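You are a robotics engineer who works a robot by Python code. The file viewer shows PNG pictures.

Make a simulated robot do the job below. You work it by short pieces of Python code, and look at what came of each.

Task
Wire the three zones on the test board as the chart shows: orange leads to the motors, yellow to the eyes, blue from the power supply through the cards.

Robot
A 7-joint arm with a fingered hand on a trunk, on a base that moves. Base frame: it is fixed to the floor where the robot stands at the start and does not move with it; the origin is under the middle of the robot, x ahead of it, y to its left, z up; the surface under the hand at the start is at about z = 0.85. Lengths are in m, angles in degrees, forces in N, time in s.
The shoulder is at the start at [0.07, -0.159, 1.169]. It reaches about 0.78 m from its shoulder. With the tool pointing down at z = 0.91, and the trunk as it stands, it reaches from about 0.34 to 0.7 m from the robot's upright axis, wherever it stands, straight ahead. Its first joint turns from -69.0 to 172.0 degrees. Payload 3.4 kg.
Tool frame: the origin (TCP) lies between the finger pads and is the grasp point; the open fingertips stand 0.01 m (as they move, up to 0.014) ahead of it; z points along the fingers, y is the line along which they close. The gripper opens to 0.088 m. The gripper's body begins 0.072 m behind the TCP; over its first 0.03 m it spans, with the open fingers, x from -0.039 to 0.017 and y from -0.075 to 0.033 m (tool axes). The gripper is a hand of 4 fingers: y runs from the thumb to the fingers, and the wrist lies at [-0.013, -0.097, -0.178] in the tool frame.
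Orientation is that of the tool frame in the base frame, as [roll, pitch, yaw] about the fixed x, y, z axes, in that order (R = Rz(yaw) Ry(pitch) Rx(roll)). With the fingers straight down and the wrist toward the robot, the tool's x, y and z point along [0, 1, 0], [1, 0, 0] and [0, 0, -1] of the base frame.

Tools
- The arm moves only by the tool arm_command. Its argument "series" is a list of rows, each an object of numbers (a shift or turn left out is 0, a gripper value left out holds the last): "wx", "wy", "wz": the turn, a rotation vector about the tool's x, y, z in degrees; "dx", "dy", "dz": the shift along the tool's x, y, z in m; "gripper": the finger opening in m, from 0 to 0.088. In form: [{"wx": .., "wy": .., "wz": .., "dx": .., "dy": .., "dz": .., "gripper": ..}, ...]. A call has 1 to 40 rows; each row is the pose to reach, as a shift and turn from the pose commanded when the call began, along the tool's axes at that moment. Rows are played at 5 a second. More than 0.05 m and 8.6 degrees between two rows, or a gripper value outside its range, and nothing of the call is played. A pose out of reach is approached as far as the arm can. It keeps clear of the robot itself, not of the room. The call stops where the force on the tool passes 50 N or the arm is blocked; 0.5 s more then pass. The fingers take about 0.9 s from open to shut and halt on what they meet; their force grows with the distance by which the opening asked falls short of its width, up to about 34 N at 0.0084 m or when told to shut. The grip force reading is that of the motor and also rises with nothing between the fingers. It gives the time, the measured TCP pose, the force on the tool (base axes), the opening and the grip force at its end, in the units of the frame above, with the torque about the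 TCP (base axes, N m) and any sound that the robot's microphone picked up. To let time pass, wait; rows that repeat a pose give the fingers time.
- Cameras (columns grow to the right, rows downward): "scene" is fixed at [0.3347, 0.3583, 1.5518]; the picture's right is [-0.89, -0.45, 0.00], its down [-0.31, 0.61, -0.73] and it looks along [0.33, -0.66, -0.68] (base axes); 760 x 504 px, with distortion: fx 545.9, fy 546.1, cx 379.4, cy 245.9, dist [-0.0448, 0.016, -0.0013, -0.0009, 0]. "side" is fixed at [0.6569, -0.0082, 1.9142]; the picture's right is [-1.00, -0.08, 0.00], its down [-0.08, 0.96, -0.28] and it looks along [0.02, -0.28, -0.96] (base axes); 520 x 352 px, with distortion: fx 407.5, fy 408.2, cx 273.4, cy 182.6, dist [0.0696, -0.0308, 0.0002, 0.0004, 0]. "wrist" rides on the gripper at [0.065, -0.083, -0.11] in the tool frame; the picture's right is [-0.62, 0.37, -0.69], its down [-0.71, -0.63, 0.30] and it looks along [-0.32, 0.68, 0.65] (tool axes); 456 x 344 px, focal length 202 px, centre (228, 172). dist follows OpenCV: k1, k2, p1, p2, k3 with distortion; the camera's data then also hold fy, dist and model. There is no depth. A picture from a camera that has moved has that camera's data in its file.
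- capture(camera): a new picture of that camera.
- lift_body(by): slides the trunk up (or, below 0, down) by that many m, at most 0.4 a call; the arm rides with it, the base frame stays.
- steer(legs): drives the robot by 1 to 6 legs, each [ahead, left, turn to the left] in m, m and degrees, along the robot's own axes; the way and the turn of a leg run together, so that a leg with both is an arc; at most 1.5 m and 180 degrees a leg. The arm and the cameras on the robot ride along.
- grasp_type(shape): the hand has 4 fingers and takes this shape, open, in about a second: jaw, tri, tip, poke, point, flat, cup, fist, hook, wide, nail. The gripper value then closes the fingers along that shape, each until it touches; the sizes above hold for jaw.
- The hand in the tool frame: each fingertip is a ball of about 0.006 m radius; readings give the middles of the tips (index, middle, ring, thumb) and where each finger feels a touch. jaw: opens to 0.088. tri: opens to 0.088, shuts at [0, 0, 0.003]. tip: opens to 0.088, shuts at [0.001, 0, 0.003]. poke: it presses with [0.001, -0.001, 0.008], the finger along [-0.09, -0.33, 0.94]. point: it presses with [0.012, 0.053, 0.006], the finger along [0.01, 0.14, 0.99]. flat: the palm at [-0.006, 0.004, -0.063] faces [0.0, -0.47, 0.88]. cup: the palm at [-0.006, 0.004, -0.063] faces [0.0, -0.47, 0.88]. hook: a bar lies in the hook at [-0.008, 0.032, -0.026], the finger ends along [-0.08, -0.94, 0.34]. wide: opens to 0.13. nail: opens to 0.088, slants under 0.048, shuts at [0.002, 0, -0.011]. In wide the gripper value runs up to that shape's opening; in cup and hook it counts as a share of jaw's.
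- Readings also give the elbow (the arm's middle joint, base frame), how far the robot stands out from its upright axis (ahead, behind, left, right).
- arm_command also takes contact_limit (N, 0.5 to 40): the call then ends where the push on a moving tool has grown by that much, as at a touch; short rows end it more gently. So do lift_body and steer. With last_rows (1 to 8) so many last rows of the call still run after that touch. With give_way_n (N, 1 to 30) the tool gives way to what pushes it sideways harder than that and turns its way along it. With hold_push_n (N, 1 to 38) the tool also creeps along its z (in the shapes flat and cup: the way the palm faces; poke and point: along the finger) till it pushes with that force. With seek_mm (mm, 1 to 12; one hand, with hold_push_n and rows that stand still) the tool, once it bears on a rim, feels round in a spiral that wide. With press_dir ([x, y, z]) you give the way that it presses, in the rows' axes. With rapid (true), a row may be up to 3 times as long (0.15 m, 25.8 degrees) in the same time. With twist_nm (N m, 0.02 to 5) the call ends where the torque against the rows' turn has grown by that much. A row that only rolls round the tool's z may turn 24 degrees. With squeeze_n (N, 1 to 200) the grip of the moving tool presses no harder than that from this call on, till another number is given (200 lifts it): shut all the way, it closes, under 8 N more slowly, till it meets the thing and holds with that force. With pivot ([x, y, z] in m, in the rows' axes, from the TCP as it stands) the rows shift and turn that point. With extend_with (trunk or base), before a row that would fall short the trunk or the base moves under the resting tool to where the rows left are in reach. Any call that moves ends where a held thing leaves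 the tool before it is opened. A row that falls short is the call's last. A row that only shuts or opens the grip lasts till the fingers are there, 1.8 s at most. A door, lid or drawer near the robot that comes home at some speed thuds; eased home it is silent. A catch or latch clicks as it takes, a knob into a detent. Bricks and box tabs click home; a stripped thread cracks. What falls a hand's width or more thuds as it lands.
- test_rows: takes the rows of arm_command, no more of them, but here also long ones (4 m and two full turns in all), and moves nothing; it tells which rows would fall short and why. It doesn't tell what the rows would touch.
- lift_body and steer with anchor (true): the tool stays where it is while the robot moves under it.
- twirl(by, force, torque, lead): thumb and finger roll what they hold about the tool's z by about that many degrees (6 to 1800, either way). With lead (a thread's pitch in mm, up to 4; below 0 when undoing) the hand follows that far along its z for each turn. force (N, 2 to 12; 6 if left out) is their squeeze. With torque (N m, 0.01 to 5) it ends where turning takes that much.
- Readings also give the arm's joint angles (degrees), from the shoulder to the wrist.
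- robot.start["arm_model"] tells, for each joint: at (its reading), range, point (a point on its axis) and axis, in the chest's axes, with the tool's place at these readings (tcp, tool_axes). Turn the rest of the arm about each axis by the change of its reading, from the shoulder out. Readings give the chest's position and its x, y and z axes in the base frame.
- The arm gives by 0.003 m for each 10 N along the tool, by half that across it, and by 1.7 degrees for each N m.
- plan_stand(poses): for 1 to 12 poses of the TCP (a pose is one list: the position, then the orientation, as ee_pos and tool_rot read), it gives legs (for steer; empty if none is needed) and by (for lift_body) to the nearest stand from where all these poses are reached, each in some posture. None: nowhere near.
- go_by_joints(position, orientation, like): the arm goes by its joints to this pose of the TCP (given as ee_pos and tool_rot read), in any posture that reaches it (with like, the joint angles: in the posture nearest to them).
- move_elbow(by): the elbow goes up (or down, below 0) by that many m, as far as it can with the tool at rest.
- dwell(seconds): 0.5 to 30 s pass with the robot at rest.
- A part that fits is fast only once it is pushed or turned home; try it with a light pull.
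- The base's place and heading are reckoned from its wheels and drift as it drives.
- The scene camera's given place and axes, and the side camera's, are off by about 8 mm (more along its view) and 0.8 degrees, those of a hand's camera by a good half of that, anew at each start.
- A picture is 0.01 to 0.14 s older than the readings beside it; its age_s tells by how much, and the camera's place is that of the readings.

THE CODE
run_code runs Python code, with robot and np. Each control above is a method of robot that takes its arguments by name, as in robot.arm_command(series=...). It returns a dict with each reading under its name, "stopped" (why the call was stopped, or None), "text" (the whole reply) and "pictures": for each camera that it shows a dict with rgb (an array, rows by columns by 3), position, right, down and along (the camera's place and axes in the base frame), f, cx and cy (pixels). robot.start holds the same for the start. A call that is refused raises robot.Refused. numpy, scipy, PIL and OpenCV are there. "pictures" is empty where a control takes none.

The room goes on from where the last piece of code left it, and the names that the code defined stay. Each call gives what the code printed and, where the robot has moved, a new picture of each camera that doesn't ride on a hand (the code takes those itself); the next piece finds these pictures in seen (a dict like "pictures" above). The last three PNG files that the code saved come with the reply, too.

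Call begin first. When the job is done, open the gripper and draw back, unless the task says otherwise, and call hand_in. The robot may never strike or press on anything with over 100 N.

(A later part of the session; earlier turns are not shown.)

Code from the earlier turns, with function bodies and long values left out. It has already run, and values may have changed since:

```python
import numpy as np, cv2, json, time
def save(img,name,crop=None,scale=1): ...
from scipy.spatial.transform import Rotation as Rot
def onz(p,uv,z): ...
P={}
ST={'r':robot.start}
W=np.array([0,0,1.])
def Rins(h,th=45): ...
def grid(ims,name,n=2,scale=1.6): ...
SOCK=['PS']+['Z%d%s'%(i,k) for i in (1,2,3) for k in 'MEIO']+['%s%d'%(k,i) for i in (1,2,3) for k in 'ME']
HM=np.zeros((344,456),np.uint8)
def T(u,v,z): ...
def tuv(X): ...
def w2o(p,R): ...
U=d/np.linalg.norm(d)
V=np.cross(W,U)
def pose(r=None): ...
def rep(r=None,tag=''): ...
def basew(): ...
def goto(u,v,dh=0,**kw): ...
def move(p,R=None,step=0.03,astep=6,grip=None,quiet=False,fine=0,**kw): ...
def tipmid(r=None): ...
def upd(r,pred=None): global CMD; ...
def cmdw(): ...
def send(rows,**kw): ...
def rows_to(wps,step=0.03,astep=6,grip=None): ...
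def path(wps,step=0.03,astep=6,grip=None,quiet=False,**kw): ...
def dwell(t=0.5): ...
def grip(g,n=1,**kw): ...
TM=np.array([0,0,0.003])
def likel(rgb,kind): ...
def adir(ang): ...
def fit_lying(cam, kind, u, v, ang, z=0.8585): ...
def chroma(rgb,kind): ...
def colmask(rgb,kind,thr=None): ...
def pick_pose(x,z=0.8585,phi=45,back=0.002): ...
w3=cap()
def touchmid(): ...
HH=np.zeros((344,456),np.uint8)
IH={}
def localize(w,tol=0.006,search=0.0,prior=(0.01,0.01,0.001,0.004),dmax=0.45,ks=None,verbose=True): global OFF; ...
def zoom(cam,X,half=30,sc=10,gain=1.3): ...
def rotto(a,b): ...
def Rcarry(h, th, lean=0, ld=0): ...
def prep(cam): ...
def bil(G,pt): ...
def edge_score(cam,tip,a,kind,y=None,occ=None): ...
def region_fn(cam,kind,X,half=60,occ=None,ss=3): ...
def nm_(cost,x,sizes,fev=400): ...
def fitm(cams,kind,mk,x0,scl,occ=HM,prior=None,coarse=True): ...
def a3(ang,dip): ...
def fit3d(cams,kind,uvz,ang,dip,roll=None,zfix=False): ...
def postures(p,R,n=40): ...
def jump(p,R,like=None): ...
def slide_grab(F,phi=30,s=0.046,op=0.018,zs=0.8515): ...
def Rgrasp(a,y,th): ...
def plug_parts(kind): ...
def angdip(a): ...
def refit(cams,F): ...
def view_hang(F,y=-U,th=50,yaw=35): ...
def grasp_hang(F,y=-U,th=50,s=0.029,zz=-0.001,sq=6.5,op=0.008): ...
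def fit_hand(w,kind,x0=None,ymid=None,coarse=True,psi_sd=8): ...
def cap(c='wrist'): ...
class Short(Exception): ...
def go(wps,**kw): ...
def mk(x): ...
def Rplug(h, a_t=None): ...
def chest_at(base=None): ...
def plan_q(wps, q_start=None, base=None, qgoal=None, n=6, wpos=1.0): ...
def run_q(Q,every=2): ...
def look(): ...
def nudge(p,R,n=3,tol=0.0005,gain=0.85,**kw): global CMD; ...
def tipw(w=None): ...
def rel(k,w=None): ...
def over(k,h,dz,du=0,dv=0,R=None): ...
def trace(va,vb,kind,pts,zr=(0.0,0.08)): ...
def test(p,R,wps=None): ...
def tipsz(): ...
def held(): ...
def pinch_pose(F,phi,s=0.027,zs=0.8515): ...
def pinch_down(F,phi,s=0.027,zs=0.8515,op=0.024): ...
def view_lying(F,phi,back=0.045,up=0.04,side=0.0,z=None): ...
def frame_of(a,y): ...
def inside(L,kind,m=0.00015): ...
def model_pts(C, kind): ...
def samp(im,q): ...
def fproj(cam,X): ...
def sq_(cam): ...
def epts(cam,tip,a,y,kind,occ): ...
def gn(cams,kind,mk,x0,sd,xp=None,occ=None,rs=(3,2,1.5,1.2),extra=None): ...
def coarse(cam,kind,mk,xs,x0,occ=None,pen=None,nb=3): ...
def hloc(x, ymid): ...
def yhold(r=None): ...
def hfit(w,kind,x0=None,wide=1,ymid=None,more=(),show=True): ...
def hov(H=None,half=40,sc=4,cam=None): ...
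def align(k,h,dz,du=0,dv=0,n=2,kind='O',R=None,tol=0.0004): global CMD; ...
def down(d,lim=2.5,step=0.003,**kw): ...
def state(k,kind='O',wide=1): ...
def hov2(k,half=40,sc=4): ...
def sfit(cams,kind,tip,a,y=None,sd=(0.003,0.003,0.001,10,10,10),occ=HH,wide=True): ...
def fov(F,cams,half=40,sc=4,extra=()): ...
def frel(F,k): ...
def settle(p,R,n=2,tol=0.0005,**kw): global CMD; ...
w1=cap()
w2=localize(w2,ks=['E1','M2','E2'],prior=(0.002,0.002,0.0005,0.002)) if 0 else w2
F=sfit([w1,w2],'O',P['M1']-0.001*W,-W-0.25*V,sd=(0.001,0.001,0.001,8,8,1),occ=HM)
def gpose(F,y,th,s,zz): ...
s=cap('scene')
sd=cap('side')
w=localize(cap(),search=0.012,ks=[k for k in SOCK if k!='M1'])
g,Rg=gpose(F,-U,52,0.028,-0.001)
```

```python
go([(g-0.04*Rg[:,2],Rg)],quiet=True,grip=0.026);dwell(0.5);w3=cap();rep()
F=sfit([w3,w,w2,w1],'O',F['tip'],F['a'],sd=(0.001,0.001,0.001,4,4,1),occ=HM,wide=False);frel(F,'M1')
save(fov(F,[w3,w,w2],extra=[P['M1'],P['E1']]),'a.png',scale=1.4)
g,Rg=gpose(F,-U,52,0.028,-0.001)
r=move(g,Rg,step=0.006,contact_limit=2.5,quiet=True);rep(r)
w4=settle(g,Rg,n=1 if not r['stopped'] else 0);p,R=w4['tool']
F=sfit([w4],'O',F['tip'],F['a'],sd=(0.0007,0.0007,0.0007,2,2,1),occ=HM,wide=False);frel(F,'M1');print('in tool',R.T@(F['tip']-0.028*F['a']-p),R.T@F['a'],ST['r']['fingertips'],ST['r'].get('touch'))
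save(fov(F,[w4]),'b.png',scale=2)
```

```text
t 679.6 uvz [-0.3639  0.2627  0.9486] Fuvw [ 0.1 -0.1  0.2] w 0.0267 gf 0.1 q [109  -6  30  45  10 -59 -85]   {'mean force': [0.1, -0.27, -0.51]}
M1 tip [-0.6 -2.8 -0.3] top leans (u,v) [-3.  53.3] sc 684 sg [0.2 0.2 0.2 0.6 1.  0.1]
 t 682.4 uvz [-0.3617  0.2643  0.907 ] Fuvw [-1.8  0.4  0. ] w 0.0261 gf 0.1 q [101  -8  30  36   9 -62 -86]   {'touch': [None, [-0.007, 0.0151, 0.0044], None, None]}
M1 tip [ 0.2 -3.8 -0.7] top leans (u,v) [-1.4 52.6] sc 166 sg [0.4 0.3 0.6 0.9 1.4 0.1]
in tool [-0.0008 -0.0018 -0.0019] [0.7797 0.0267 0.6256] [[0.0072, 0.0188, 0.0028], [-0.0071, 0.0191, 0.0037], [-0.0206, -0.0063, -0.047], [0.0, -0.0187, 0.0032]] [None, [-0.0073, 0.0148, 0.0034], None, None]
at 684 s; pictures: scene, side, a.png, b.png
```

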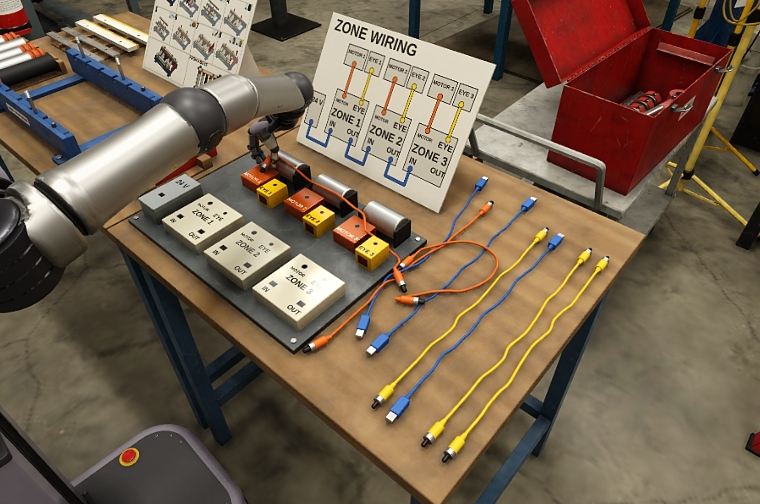

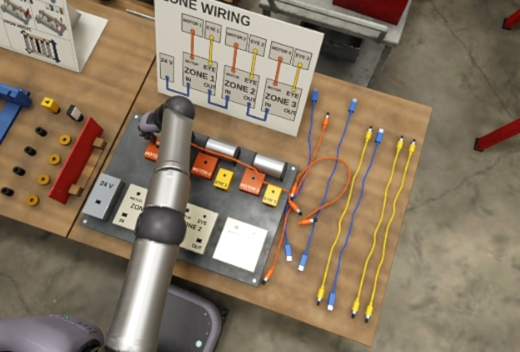

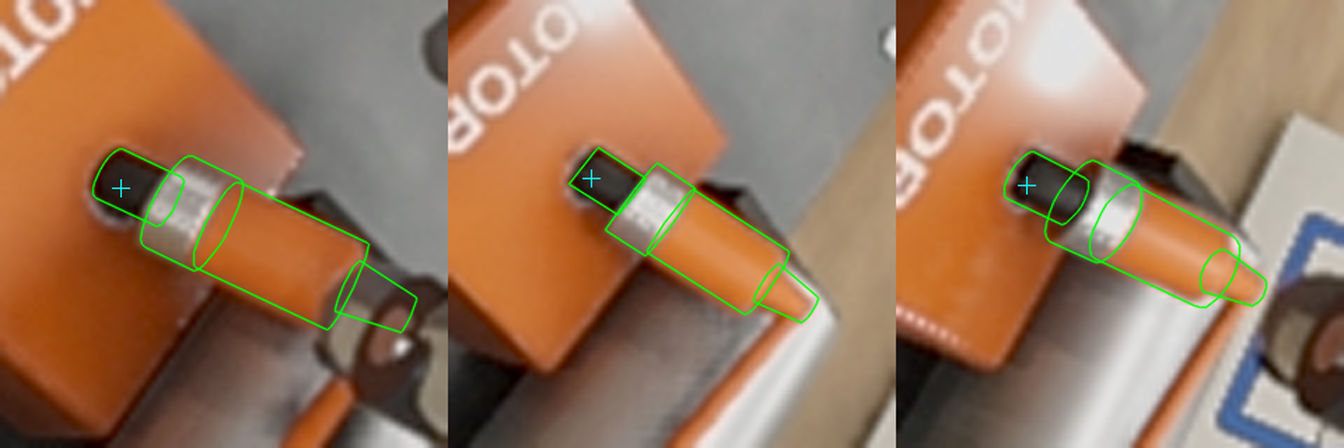

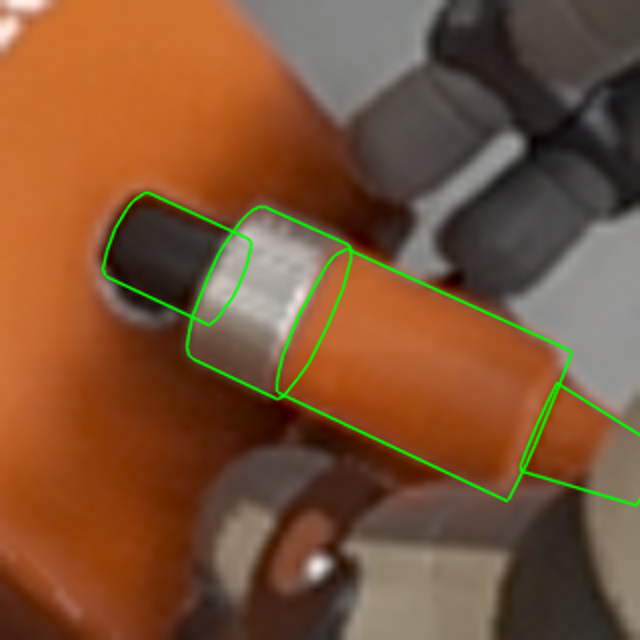

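```python
p,R=cmdw();move(p+0.012*W+0.001*R[:,1],R,quiet=True,step=0.006)
def draw(cam,polys,sc=2,box=None):
    im=cv2.resize((255*(cam['rgb']/255.)**(1/1.4)).astype(np.uint8),None,fx=sc,fy=sc,interpolation=cv2.INTER_CUBIC)
    for X in polys: cv2.polylines(im,[np.round((fproj(cam,np.array(X))+.5)*sc-.5).astype(np.int32)],False,(0,255,0),1,cv2.LINE_AA)
    return im if box is None else im[box[1]*sc:box[3]*sc,box[0]*sc:box[2]*sc]
def cyl(u0,u1,v,z,r):
    t=np.linspace(0,2*np.pi,40);return [[T(u,v+r*np.cos(a),z+r*np.sin(a)) for a in t] for u in (u0,u1)]
def boxp(u0,u1,v0,v1,z): return [[T(u0,v0,z),T(u1,v0,z),T(u1,v1,z),T(u0,v1,z),T(u0,v0,z)]]
pl=cyl(-.377,-.305,.292,.885,.022)+boxp(-.383,-.335,.215,.267,.8912)
s=cap('scene')
grid([draw(w,pl,3,(40,150,220,330)),draw(w2,pl,3,(50,140,230,320)),draw(w3,pl,3,(80,140,260,320)),draw(s,pl,6,(230,130,320,220))],'a.png',2,1)
```

```text
at 685 s; pictures: scene, side, a.png
```

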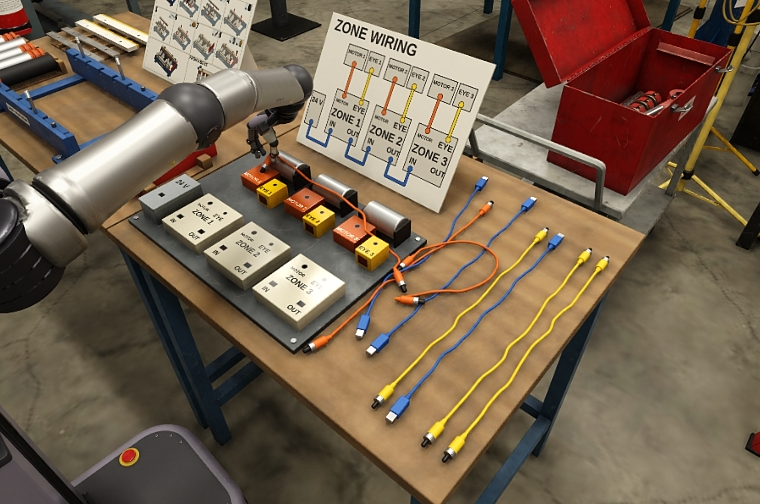

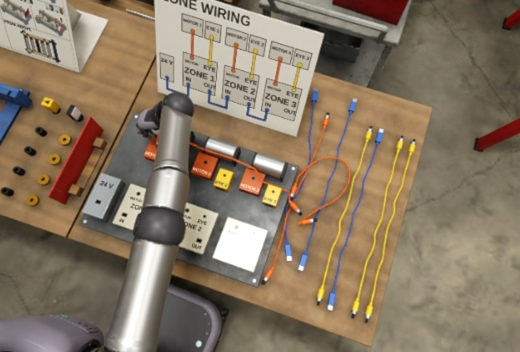

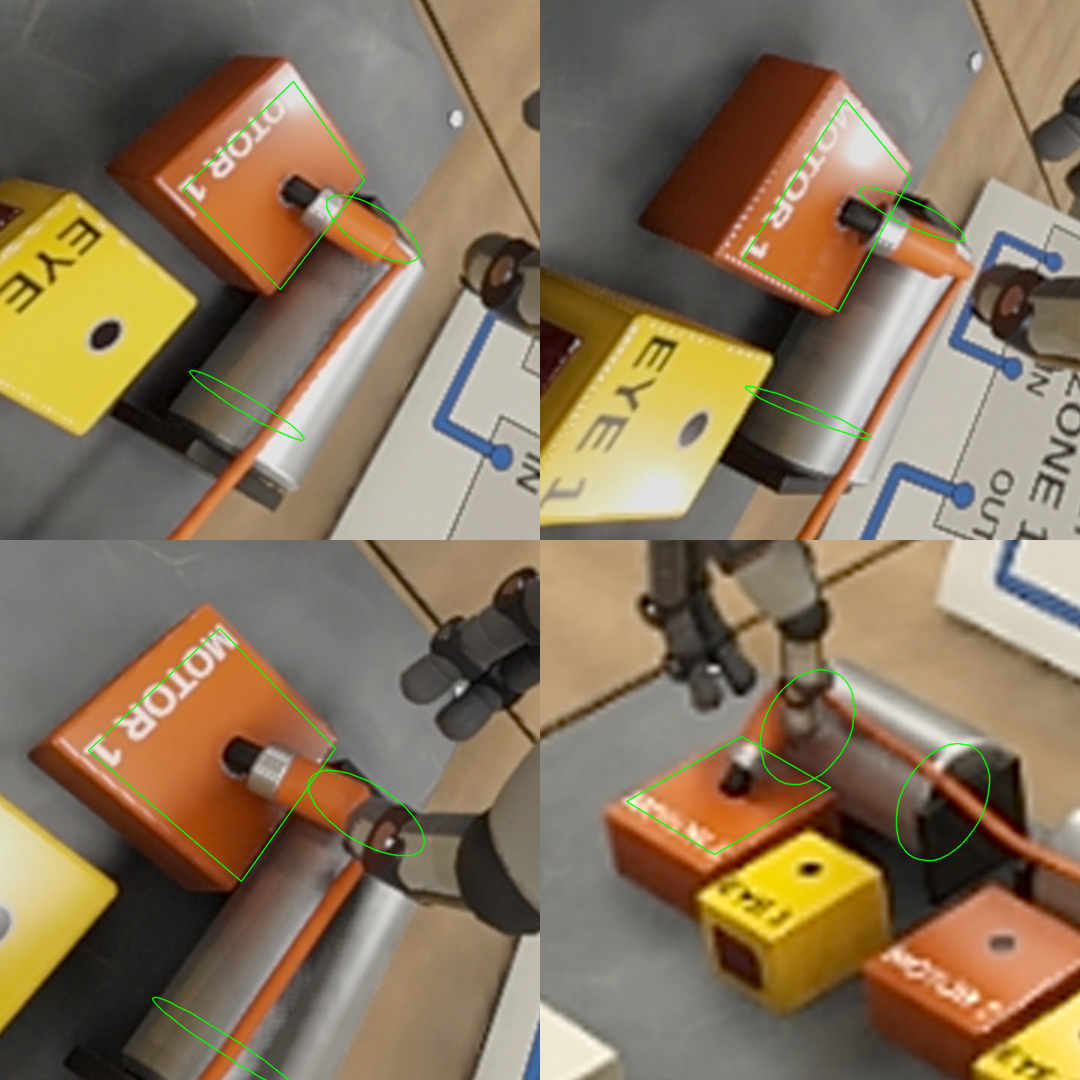

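```python
p,R=cmdw();move(p+0.05*W-0.02*V,R,quiet=True)
upd(robot.grasp_type(shape='nail'));ims=[]
for o in (0.045,0.03,0.022,0.013,0.005):
    r=grip(o,2);dwell(0.5);print(o,ST['r']['gripper_width'],ST['r']['fingertips']);w=cap();s=cap('scene');
    if o in(0.03,0.013): ims+=[cv2.resize(w['rgb'][140:290,170:320],None,fx=4,fy=4,interpolation=cv2.INTER_CUBIC),zoom(s,pose()[0]+0.02*W,30,10)]
grid(ims,'a.png',2,1)
```

```text
0.045 0.0437 [[0.0005, 0.0286, -0.0108], [-0.0077, -0.0028, -0.0397], [-0.0206, -0.0063, -0.047], [-0.0006, -0.0292, -0.0113]]
0.03 0.0302 [[0.0007, 0.0209, -0.0112], [-0.0081, -0.0036, -0.0389], [-0.0215, -0.0059, -0.0459], [0.0012, -0.0223, -0.0126]]
zoom origin 223 99 scale 10
0.022 0.0209 [[0.0021, 0.0175, -0.0098], [-0.008, -0.0025, -0.0403], [-0.0208, -0.0065, -0.0468], [0.0013, -0.0168, -0.011]]
0.013 0.0127 [[0.0036, 0.0129, -0.0107], [-0.0065, -0.0029, -0.0391], [-0.0203, -0.006, -0.0467], [0.002, -0.0131, -0.0119]]
zoom origin 223 99 scale 10
0.005 0.005 [[0.0029, 0.0092, -0.0101], [-0.0065, -0.0029, -0.0391], [-0.0203, -0.006, -0.0467], [0.0018, -0.0089, -0.0114]]
at 697 s; pictures: scene, side, a.png
```

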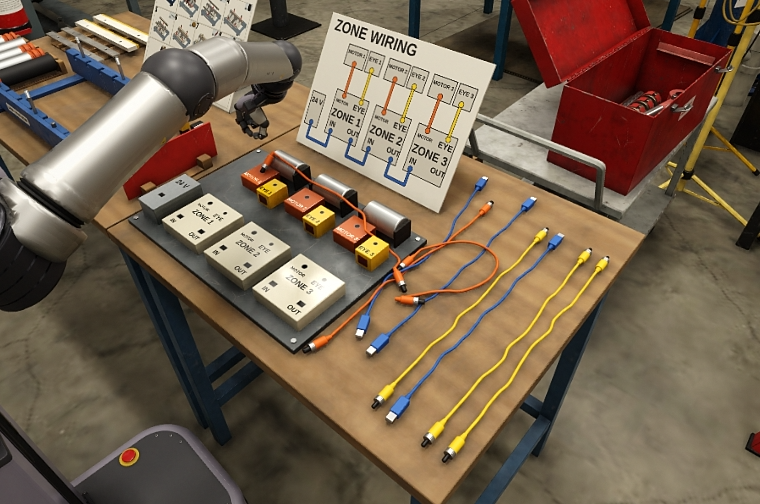

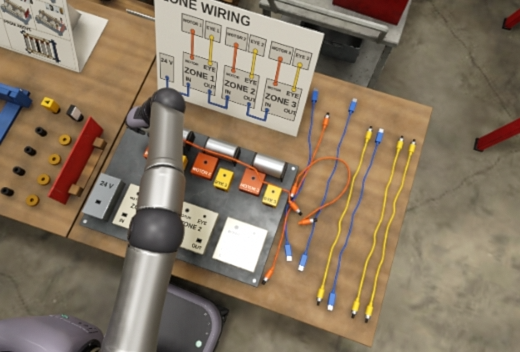

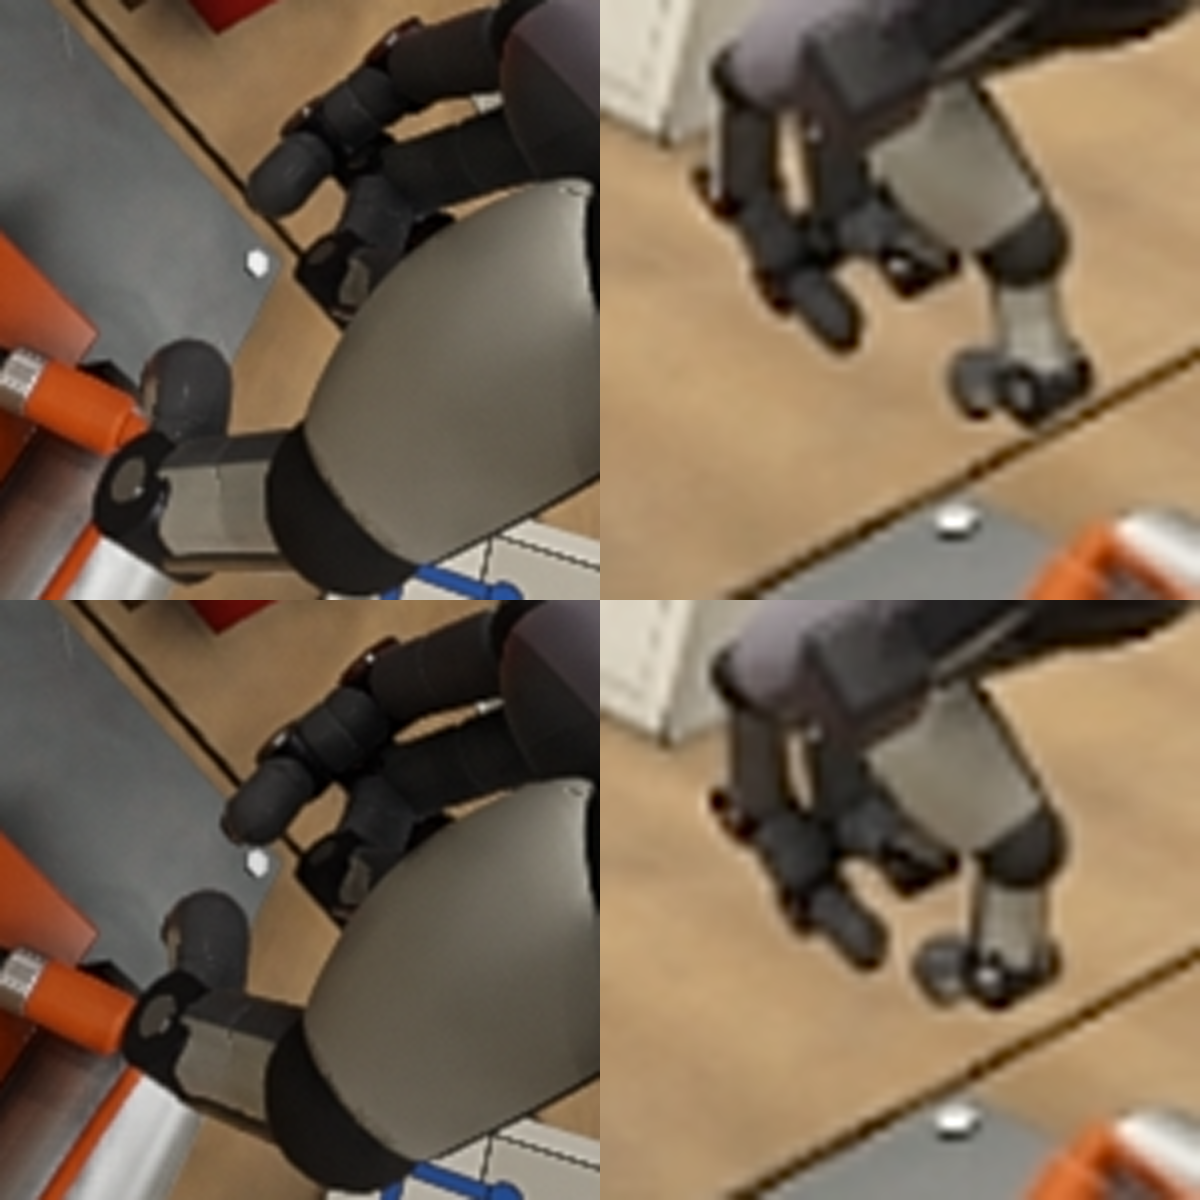

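```python
upd(robot.grasp_type(shape='tip'));grip(0.022,2)
def tpose(F,y,th,s,off):
    Rg=Rgrasp(F['a'],y,th);n=np.cross(Rg[:,1],F['a']);return F['tip']-F['a']*s-n*off-Rg@TM,Rg
g,Rg=tpose(F,-U,48,0.028,0.0022)
go([(g-0.02*Rg[:,2],Rg)],quiet=True);r=move(g,Rg,step=0.006,contact_limit=2.5,quiet=True)
w4=settle(g,Rg,n=2 if not r['stopped'] else 0);p,R=w4['tool'];rep()
F=sfit([w4],'O',F['tip'],F['a'],sd=(0.0007,0.0007,0.0007,2,2,1),occ=HM,wide=False);frel(F,'M1');print('in tool',R.T@(F['tip']-0.028*F['a']-p),R.T@F['a'],ST['r']['fingertips'],ST['r'].get('touch'))
ims=[fov(F,[w4])]
if not ST['r'].get('touch'):
    r=grip(0.006,2,squeeze_n=7);rep(r);IH['h']=np.array([0.028,0.002,48,0,0,0]);w=state('M1');ims.append(hov2('M1'))
grid(ims,'a.png',3,1.3)
```

```text
t 703.7 uvz [-0.3601  0.2632  0.911 ] Fuvw [-0.3 -0.9  1.6] w 0.0238 gf 0.2 q [ 98  -9  29  30   9 -68 -83]   {'mean force': [0.15, 2.08, 0.78], 'touch': [[-0.0046, 0.0164, 0.0063], None, None, None]}
M1 tip [-0.3 -3.1  0.3] top leans (u,v) [-2.2 53.5] sc 180 sg [0.4 0.3 0.5 0.9 1.2 0.1]
in tool [0.0002 0.0003 0.0018] [ 0.7574 -0.0094  0.6529] [[0.0001, 0.0171, 0.0024], [-0.0067, -0.0032, -0.0409], [-0.0203, -0.006, -0.0467], [-0.0004, -0.0179, 0.0008]] [[-0.0046, 0.0164, 0.0063], None, None, None]
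at 704 s; pictures: scene, side, a.png
```

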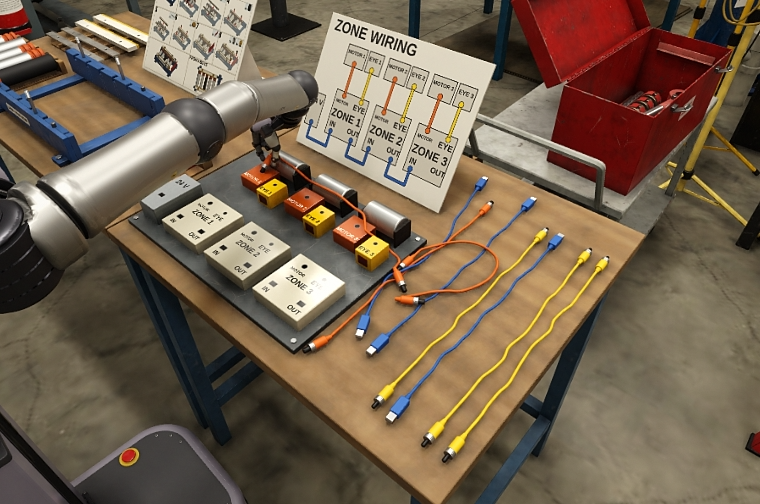

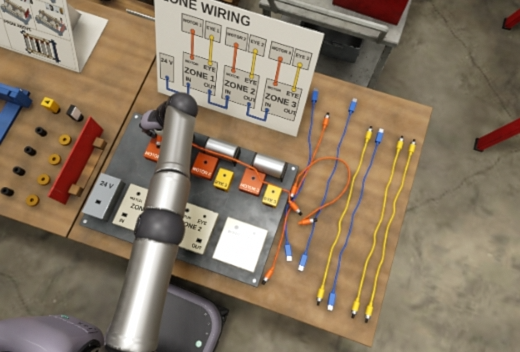

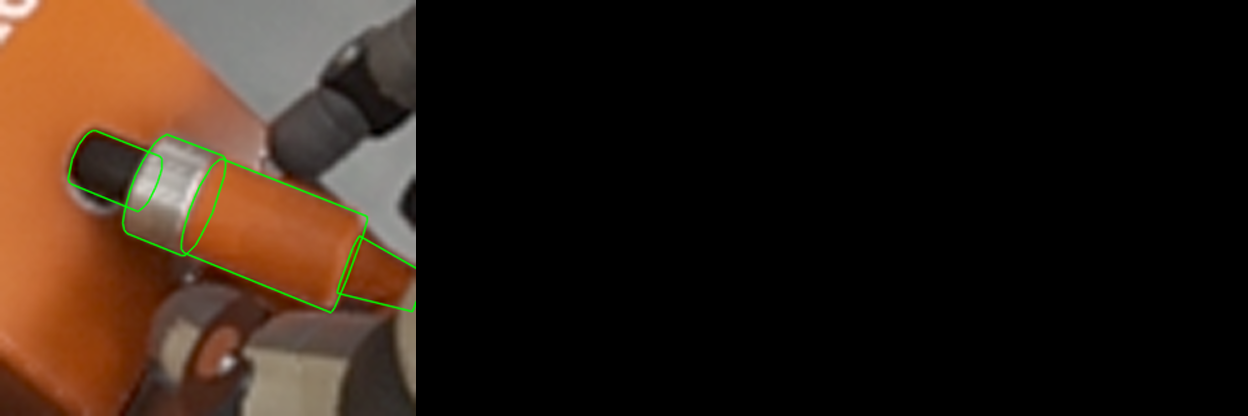

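```python
g,Rg=tpose(F,-U,48,0.0245,0.002);print(tuv(g))
p,R=cmdw();move(g+0.003*W,Rg,quiet=True);move(g,Rg,quiet=True,contact_limit=2.5)
w4=settle(g,Rg,n=1);p,R=w4['tool'];rep()
F=sfit([w4],'O',F['tip'],F['a'],sd=(0.0007,0.0007,0.0007,2,2,1),occ=HM,wide=False);print('in tool',R.T@(F['tip']-0.0245*F['a']-p),R.T@F['a'],ST['r']['fingertips'],ST['r'].get('touch'))
ims=[fov(F,[w4])]
if np.linalg.norm(ST['r']['mean force'])<1.5:
    r=grip(0.006,2,squeeze_n=7);rep(r);IH['h']=np.array([0.0245,0.002,48,0,0,0]);w=state('M1');ims.append(hov2('M1'))
    if held():
        t,a=tipw(w);R1=Rplug(100);p,R=w['tool'];CMD=list(w2o(p,R));rv=Rot.from_matrix(R1@R.T).as_rotvec();wps=[]
        for f in np.linspace(0,1,8)[1:]:
            Rk=Rot.from_rotvec(rv*f).as_matrix()@R;wps.append((t+(P['M1']-t)*f+0.002*W*min(1,2*f)-Rk@IH['tip'],Rk))
        path(wps,quiet=True,astep=8.5);dwell(0.5);w=state('M1');ims.append(hov2('M1'))
grid(ims,'a.png',3,1.3)
```

```text
[-0.3603  0.2627  0.9074]
 t 706.6 uvz [-0.3606  0.2616  0.9072] Fuvw [-0.3 -0.1  0.4] w 0.0243 gf 0.1 q [ 96 -10  29  26   9 -70 -83]   {'mean force': [0.22, -0.11, 0.12]}
in tool [ 0.0012 -0.0008  0.0008] [0.7375 0.0103 0.6753] [[0.0001, 0.0173, 0.0032], [-0.0067, -0.0032, -0.0409], [-0.0203, -0.006, -0.0467], [-0.0004, -0.0179, 0.0008]] None
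 t 708.0 uvz [-0.3607  0.2615  0.907 ] Fuvw [0.4 0.3 0.8] w 0.0118 gf 6.8 q [ 96 -10  29  26   9 -70 -83]   {'mean force': [0.11, -0.09, 0.2], 'touch': [[0.0009, 0.0062, 0.003], None, None, [-0.0002, -0.0077, 0.0012]]}
 t 708.0 M1 [ 0.5 -4.1  1.3] [  3.5 -46.1] h [23.6  3.1 48.  -1.2  0.3  0. ] sc 132 F [0.4 0.3 0.8] gf 6.8  
 t 710.8 M1 [ 4.2 -1.1  0.8] [ 5.2 -7.1] h [25.   2.5 55.7 -5.4  0.2  0. ] sc 139 F [-0.2  0.1  0.5] gf 7.4
at 711 s; pictures: scene, side, a.png
```

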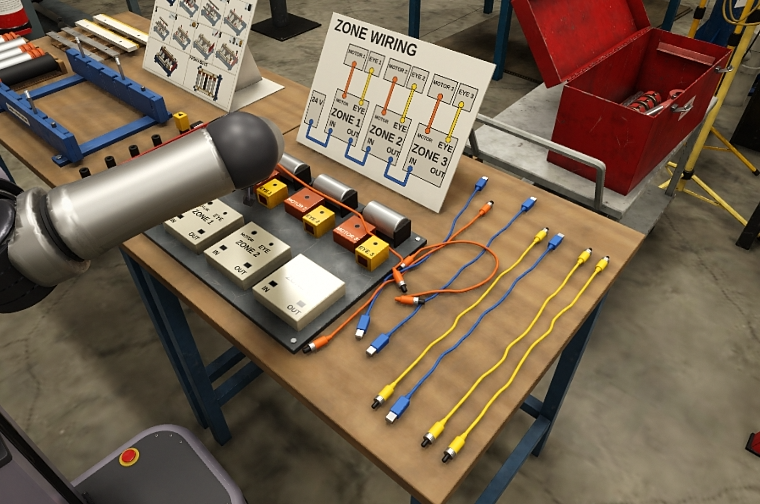

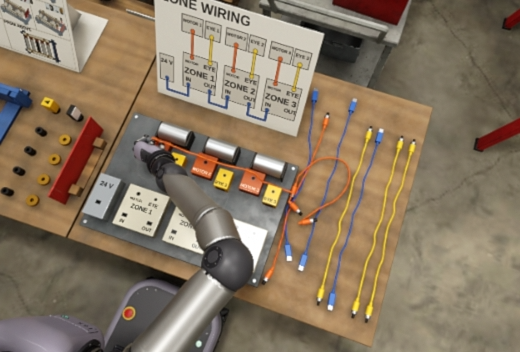

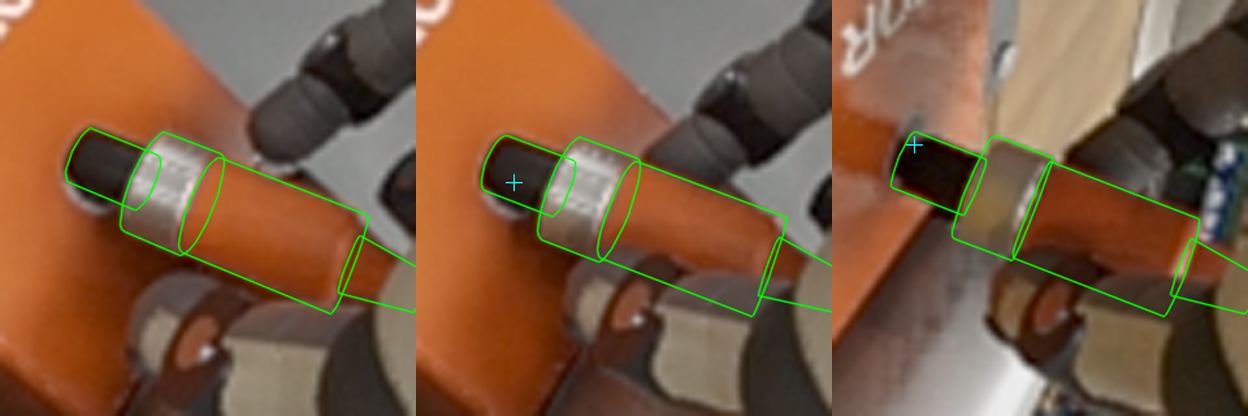

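```python
def align(k,h,dz,du=0,dv=0,n=2,R=None,tol=0.0004):
    global CMD
    kind=IH['kind'];p,Rt=over(k,h,dz,du,dv,R);move(p,Rt,step=0.015,quiet=True)
    for i in range(n+1):
        dwell(0.5);w=cap();hfit(w,kind,wide=1,show=False);t,a=tipw(w);e=P[k]+dz*W+du*U+dv*V-t;print('  align',*rel(k,w),np.round(IH['h']*[1e3,1e3,1,1,1e3,1],1))
        if np.linalg.norm(e*[1,1,.3])<tol or i==n or not held(): break
        pm,Rm=w['tool'];d=Rm.T@e*0.9;upd(robot.arm_command(series=[dict(dx=d[0],dy=d[1],dz=d[2])]))
    CMD=list(w2o(*w['tool']));return w
ims=[]
w=align('M1',110,0.002);ims.append(hov2('M1'))
for i in range(5):
    if not held(): break
    p,R=cmdw();r=move(p-0.003*W,R,quiet=True);print(r.get('heard'));dwell(0.5);w=state('M1');print(tuv(w['tool'][0]),ST['r']['mean force'],ST['r'].get('touch'));ims.append(hov2('M1'))
    if ST['r']['mean force'][2]>2 : break
grid(ims,'a.png',3,1.3)
```

```text
align [-2.6  0.8  1.9] [-8.9  4.2] [24.3  2.6 48.6  1.4  0.3  0. ]
  align [-1.7  2.1  4.4] [-8.7  5.2] [24.1  2.5 47.6  0.9  0.3  0. ]
  align [ 1.7 -1.8  1. ] [-8.2  5. ] [24.2  2.6 48.   0.5  0.3  0. ]
None
 t 716.2 M1 [-2.5  2.  -0.7] [-16.7  10.8] h [23.   2.7 39.4  6.7  0.3  0. ] sc 133 F [ 0.2 -0.8  1.6] gf 7.0  
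[-0.3553  0.2421  0.9147] [0.79, 0.36, 0.65] [[0.0005, 0.0058, 0.0032], None, None, [0.0001, -0.0071, 0.002]]
None
 t 717.2 M1 [-4.4  3.5 -0. ] [-20.7  13.7] h [22.3  2.4 35.   9.7  0.2  0. ] sc 125 F [-0.8  0.8  3.7] gf 7.4  
[-0.3555  0.2424  0.9139] [0.14, 0.92, 3.31] [[0.0005, 0.0063, 0.0022], None, None, [-0.0001, -0.0078, 0.0023]]
at 717 s; pictures: scene, side, a.png
```

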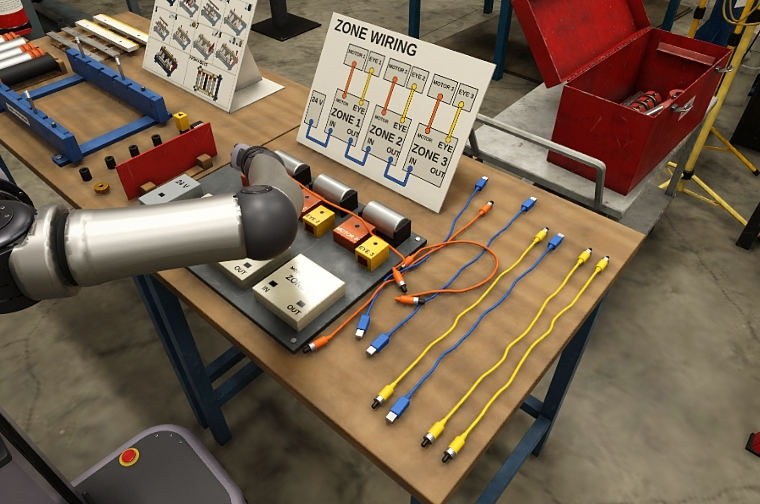

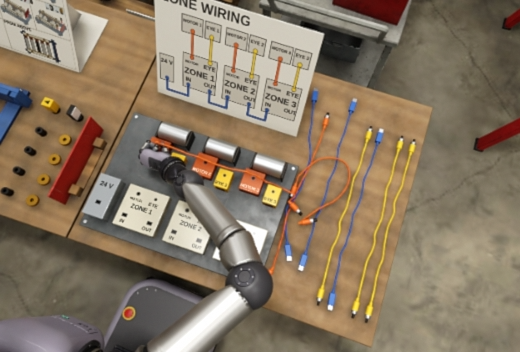

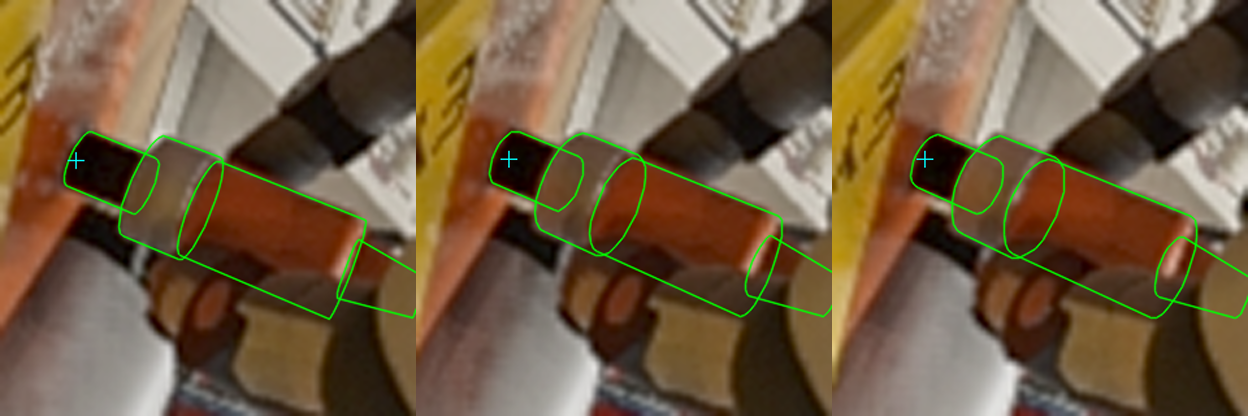

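```python
def hfit(w,kind,x0=None,wide=1,ymid=None,more=(),show=True,psi=None):
    p,R=w['tool'];tt=np.array(w['tips']);ymid=(tt[0,1]+tt[3,1])/2 if ymid is None else ymid
    x0=np.array(IH['h'] if x0 is None else x0,float);ps=IH.get('psi0',0) if psi is None else psi;x0[3]=ps
    def mk(x): t,a,y=hloc(x,ymid);return p+R@t,R@a,R@y
    cs=[x0]
    if wide:
        xs=[x0+[ds,do,dt,0,0,0] for dt in (np.arange(-15,22,3.) if wide==1 else np.arange(-36,40,3.)) for do in(-.0015,0,.0015) for ds in((-.002,0,.002) if wide==1 else np.arange(-.008,.0081,.002))]
        cs=coarse(w,kind,mk,xs,x0,HH,nb=3 if wide==1 else 5)
    res=[gn([w,*more],kind,mk,c,[0.004,0.0015,30,1.5,0.0004,8 if kind=='B' else 0.1],xp=[x0[0],0,x0[2],ps,0,0],occ=HH,rs=(2.5,1.7,1.3)) for c in cs]
    x,sc,sg=max(res,key=lambda t:t[1]);t,a,y=hloc(x,ymid);IH.update(h=x,tip=t,a=a,y=y,kind=kind,sc=sc,w=w)
    if show: print('hand',np.round(x*[1e3,1e3,1,1,1e3,1],1),'sc %.0f'%sc)
    return dict(IH)
RT={'O':0.004,'Y':0.003,'B':0.004}
CAMT=w['tool'][1].T@(w['position']-w['tool'][0])
def lowedge(R):
    a=R@IH['a'];d=-W+a*(a@W);d/=np.linalg.norm(d)+1e-9;return R@IH['tip']+RT[IH['kind']]*d
def Rlean(h,lean):
    return Rot.from_rotvec(np.cross(W,adir(h))*np.radians(lean)).as_matrix()@Rplug(h)
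ims=[];IH['psi0']=-3
p,R=cmdw();move(p+0.007*W,R,quiet=True);dwell(0.5);hfit(cap(),'O',[0.024,0.002,52,-3,0,0]);ims.append(hov2('M1'))
Rl=Rlean(105,25);e=lowedge(Rl);d=e-Rl@CAMT;d/=np.linalg.norm(d);print('ray',np.array([U,V,W])@d)
move(P['M1']-0.010*d-e,Rl,quiet=True);dwell(0.5);w=state('M1');ims.append(hov2('M1'))
p,R=w['tool'];CMD=list(w2o(p,R));e=lowedge(R);d=e-R@CAMT;d/=np.linalg.norm(d);print('edge',np.array([U,V,W])@(p+e-P['M1']+0.01*d))
path([(P['M1']-0.003*d-e,R),(P['M1']+0.004*d-e,R)],step=0.004,quiet=True);dwell(0.5);w=state('M1');ims.append(hov2('M1'));print(tuv(w['tool'][0]))
grid(ims,'a.png',3,1.3)
```

```text
hand [24.4  2.3 50.1 -1.3  0.3  0. ] sc 147
ray [-0.6362  0.4754 -0.6077]
 t 720.8 M1 [ 6.5 -5.3  7.1] [  5.4 -20.5] h [23.8  2.5 47.  -1.   0.4  0. ] sc 158 F [-0.1 -0.2 -0.7] gf 7.1  
edge [-0.0008  0.0032 -0.0004]
 t 722.6 M1 [-0.2 -3.7  1.2] [  9.  -28.8] h [24.7  2.5 57.1 -2.3  0.3  0. ] sc 134 F [1.  1.1 1.1] gf 7.1  
[-0.3647  0.2537  0.9148]
at 723 s; pictures: scene, side, a.png
```

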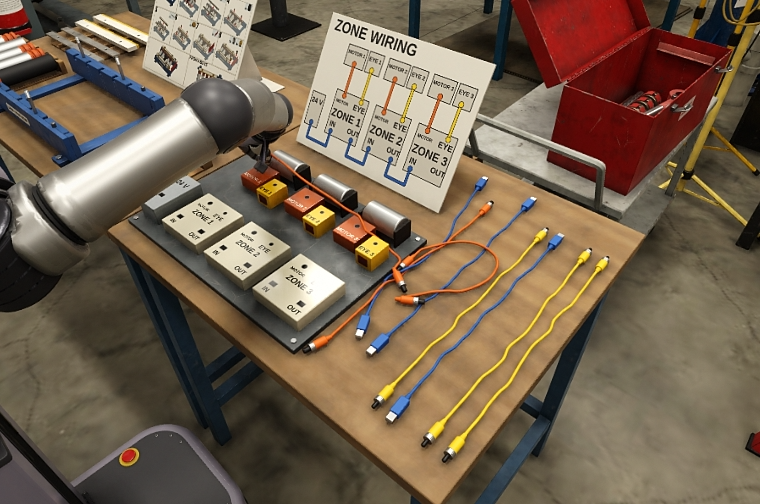

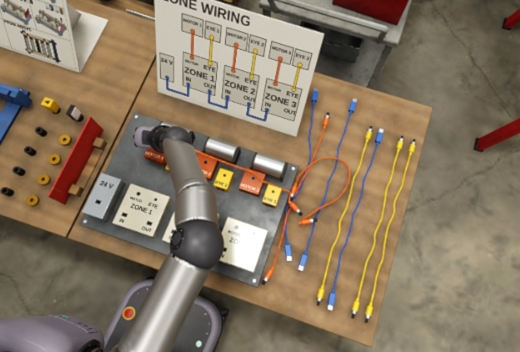

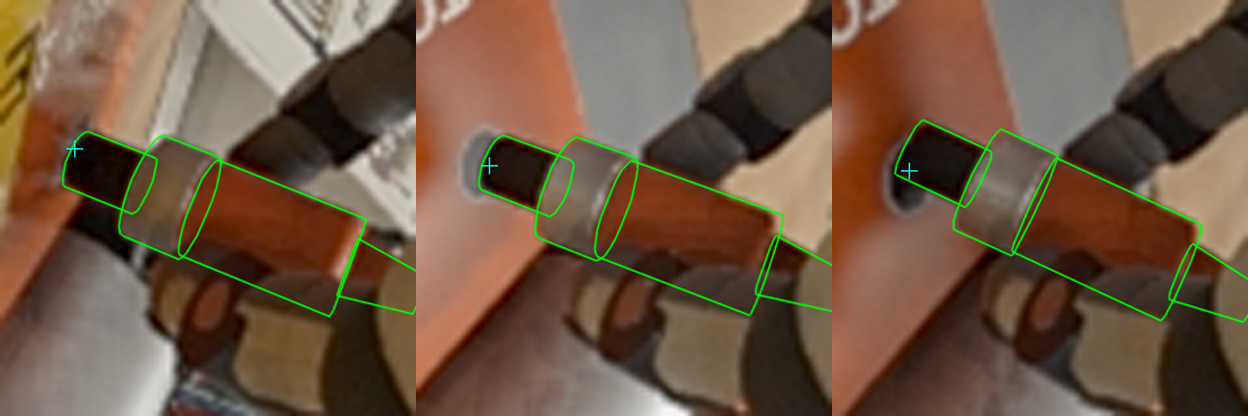

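```python
def vault(k,h,tilt,push=1.5,n=8,still=4,dz=0.001,du=0,dv=0):
    global CMD
    p,R=IH['w']['tool'];CMD=list(w2o(p,R));xp=IH['tip']-IH['a']*IH['h'][0];X=p+R@xp
    Xt=P[k]+du*U+dv*V;Xt[2]=X[2]+dz;R1=Rins(adir(h),tilt);rv=Rot.from_matrix(R1@R.T).as_rotvec();wps=[]
    for f in np.linspace(0,1,n+1)[1:]:
        Rk=Rot.from_rotvec(rv*f).as_matrix()@R;wps.append((X+(Xt-X)*f-Rk@xp,Rk))
    rows=rows_to(wps,0.03,8.5);rows+=[rows[-1]]*still
    return send(rows,hold_push_n=push,press_dir=[float(t) for t in R.T@-W])
def pinrel(k):
    p,R=IH['w']['tool'];return np.round(np.array([U,V,W])@(p+R@(IH['tip']-IH['a']*IH['h'][0])-P[k])*1e3,1)
ims=[];print(pinrel('M1'))
r=vault('M1',105,40);rep(r);dwell(0.5);w=state('M1');print(pinrel('M1'));ims.append(hov2('M1'))
grid(ims,'a.png',1,2)
```

```text
[-4.1  8.7 22.1]
 t 725.2 uvz [-0.3588  0.2436  0.9173] Fuvw [-0.8  0.3  2.2] w 0.0112 gf 7.1 q [ 108   19   48   90  -11   -9 -118]   {'mean force': [0.25, -0.27, 1.6], 'touch': [[0.0004, 0.0064, 0.0037], None, None, [0.0002, -0.0083, 0.0013]]}
 t 725.7 M1 [ 0.4 -5.7  0.1] [ 2.9 -7.4] h [24.   2.7 47.9 -0.7  0.4  0. ] sc 134 F [0.6 0.8 2.9] gf 7.4  
[-0.8 -2.6 23.8]
at 726 s; pictures: scene, side, a.png
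```

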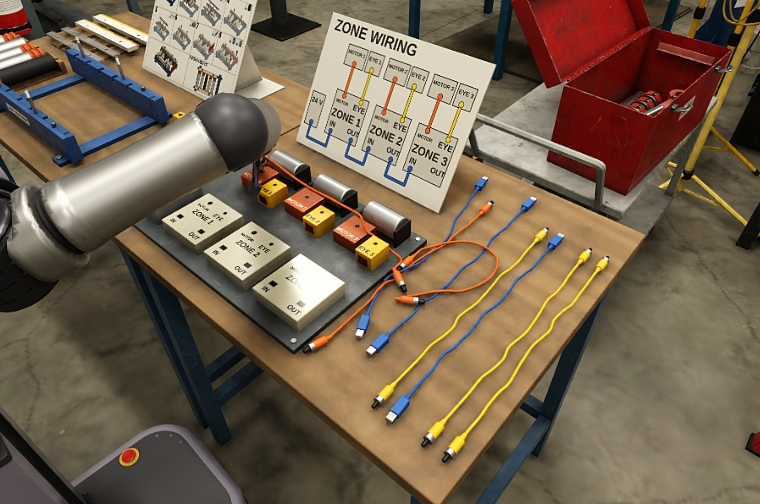

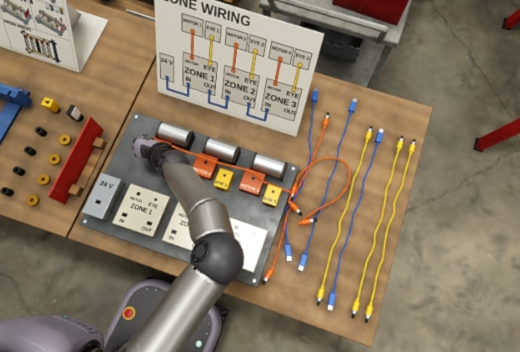

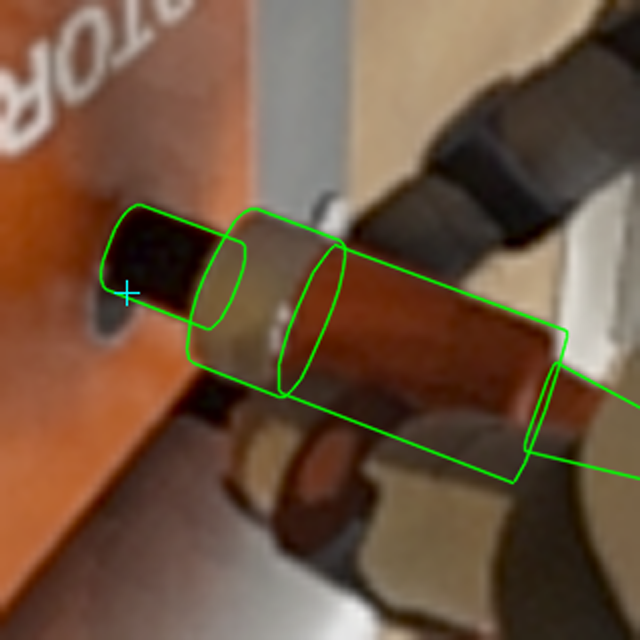

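```python
def shift(d,n=1,**kw):
    d=pose()[1].T@d;return upd(robot.arm_command(series=[dict(dx=d[0]*(i+1)/n,dy=d[1]*(i+1)/n,dz=d[2]*(i+1)/n) for i in range(n)],**kw))
ims=[];IH['psi0']=-1
shift(0.0035*W);shift(0.005*V);dwell(0.5);w=state('M1');print(pinrel('M1'));ims.append(hov2('M1'))
for i in range(3):
    t,a=tipw(w);e=P['M1']+0.0015*W-t
    if np.linalg.norm(e*[1,1,.3])<0.0006: break
    shift(e*0.8);dwell(0.5);w=state('M1');print(pinrel('M1'));ims.append(hov2('M1'))
for i in range(2):
    r=shift(-0.003*W,2);print(r.get('heard'));dwell(0.5);w=state('M1');print(pinrel('M1'),ST['r']['mean force']);ims.append(hov2('M1'))
    if ST['r']['mean force'][2]>1.5: break
grid(ims,'a.png',3,1.3)
```

```text
t 727.6 M1 [ 1.7 -1.   2.4] [ 2.5 -9.2] h [24.4  2.6 49.5  0.   0.3  0. ] sc 144 F [ 0.6 -0.2  0. ] gf 7.0  
[ 0.6  2.9 26.5]
 t 728.7 M1 [0.1 0.7 1.5] [ 2.5 -8.9] h [24.5  2.6 49.2  0.   0.3  0. ] sc 144 F [-0.   0.1  0.7] gf 7.0  
[-0.9  4.5 25.7]
 t 729.7 M1 [ 1.5 -2.3 -0.2] [  5.9 -12.2] h [25.4  2.7 53.5 -2.4  0.2  0. ] sc 145 F [ 0.8 -0.5 -0.1] gf 6.9  
[-1.2  3.1 24.5]
 t 731.1 M1 [-2.   2.4  2.5] [ 1.5 -7.7] h [24.4  2.5 47.8  0.7  0.4  0. ] sc 154 F [ 0.1  0.4 -1.1] gf 6.5  
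[-2.6  5.7 26.7]
None
 t 732.4 M1 [-1.5  2.9  1.6] [ 1.1 -5.9] h [23.5  2.5 46.1  0.6  0.3  0. ] sc 130 F [ 0.1 -0.1  3.1] gf 6.6  
[-1.9  5.3 25. ] [-0.3, -0.14, 3.03]
at 732 s; pictures: scene, side, a.png
```

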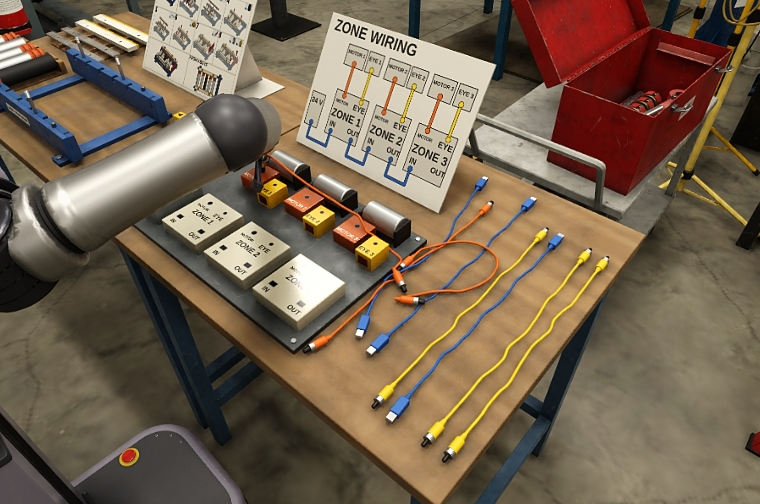

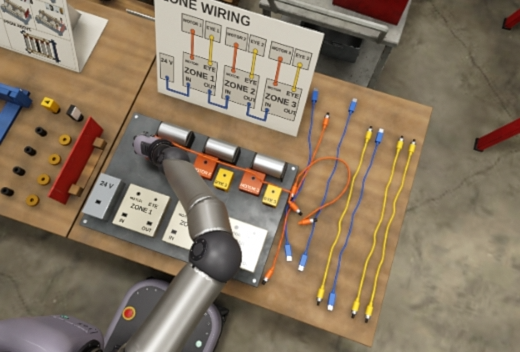

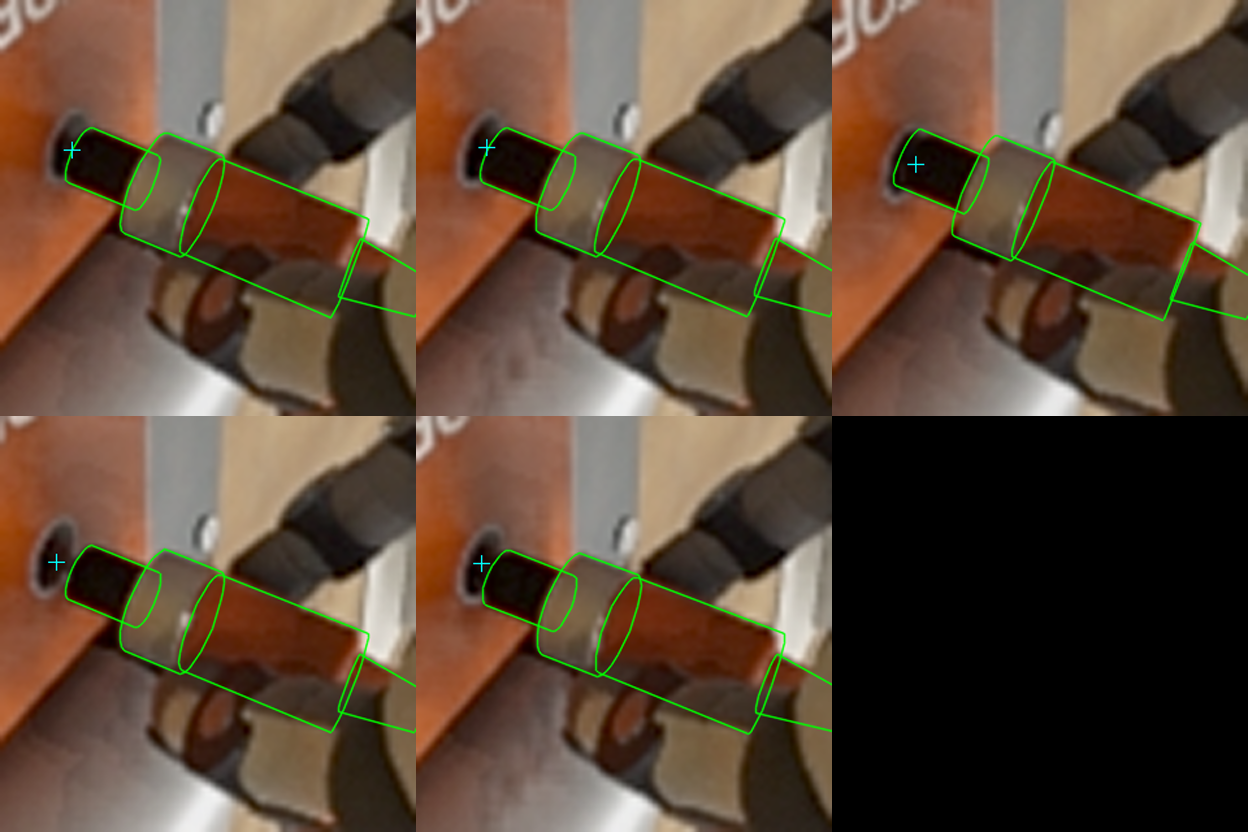

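```python
ims=[]
def poke(d,up=0.002,dn=0.002):
    Rm=pose()[1].T;ds=[up*W,up*W+d,up*W+d,d+(up-dn)*W/2,d-dn*W,d-dn*W]
    return upd(robot.arm_command(series=[dict(zip(('dx','dy','dz'),map(float,Rm@x))) for x in ds]))
r=poke(0.0009*U-0.0018*V,0.0025,0.001);print(r.get('heard'));dwell(0.5);w=state('M1');print(pinrel('M1'),ST['r']['mean force']);ims.append(hov2('M1'))
grid(ims,'a.png',1,1.5)
```

```text
None
 t 734.5 M1 [-0.7  2.2  1.4] [ 2.5 -4.2] h [23.3  2.2 44.8 -1.3  0.2  0. ] sc 141 F [1.  0.7 3.7] gf 6.8  
[-1.8  3.9 24.6] [-0.5, 0.1, 3.59]
at 735 s; pictures: scene, side, a.png
```

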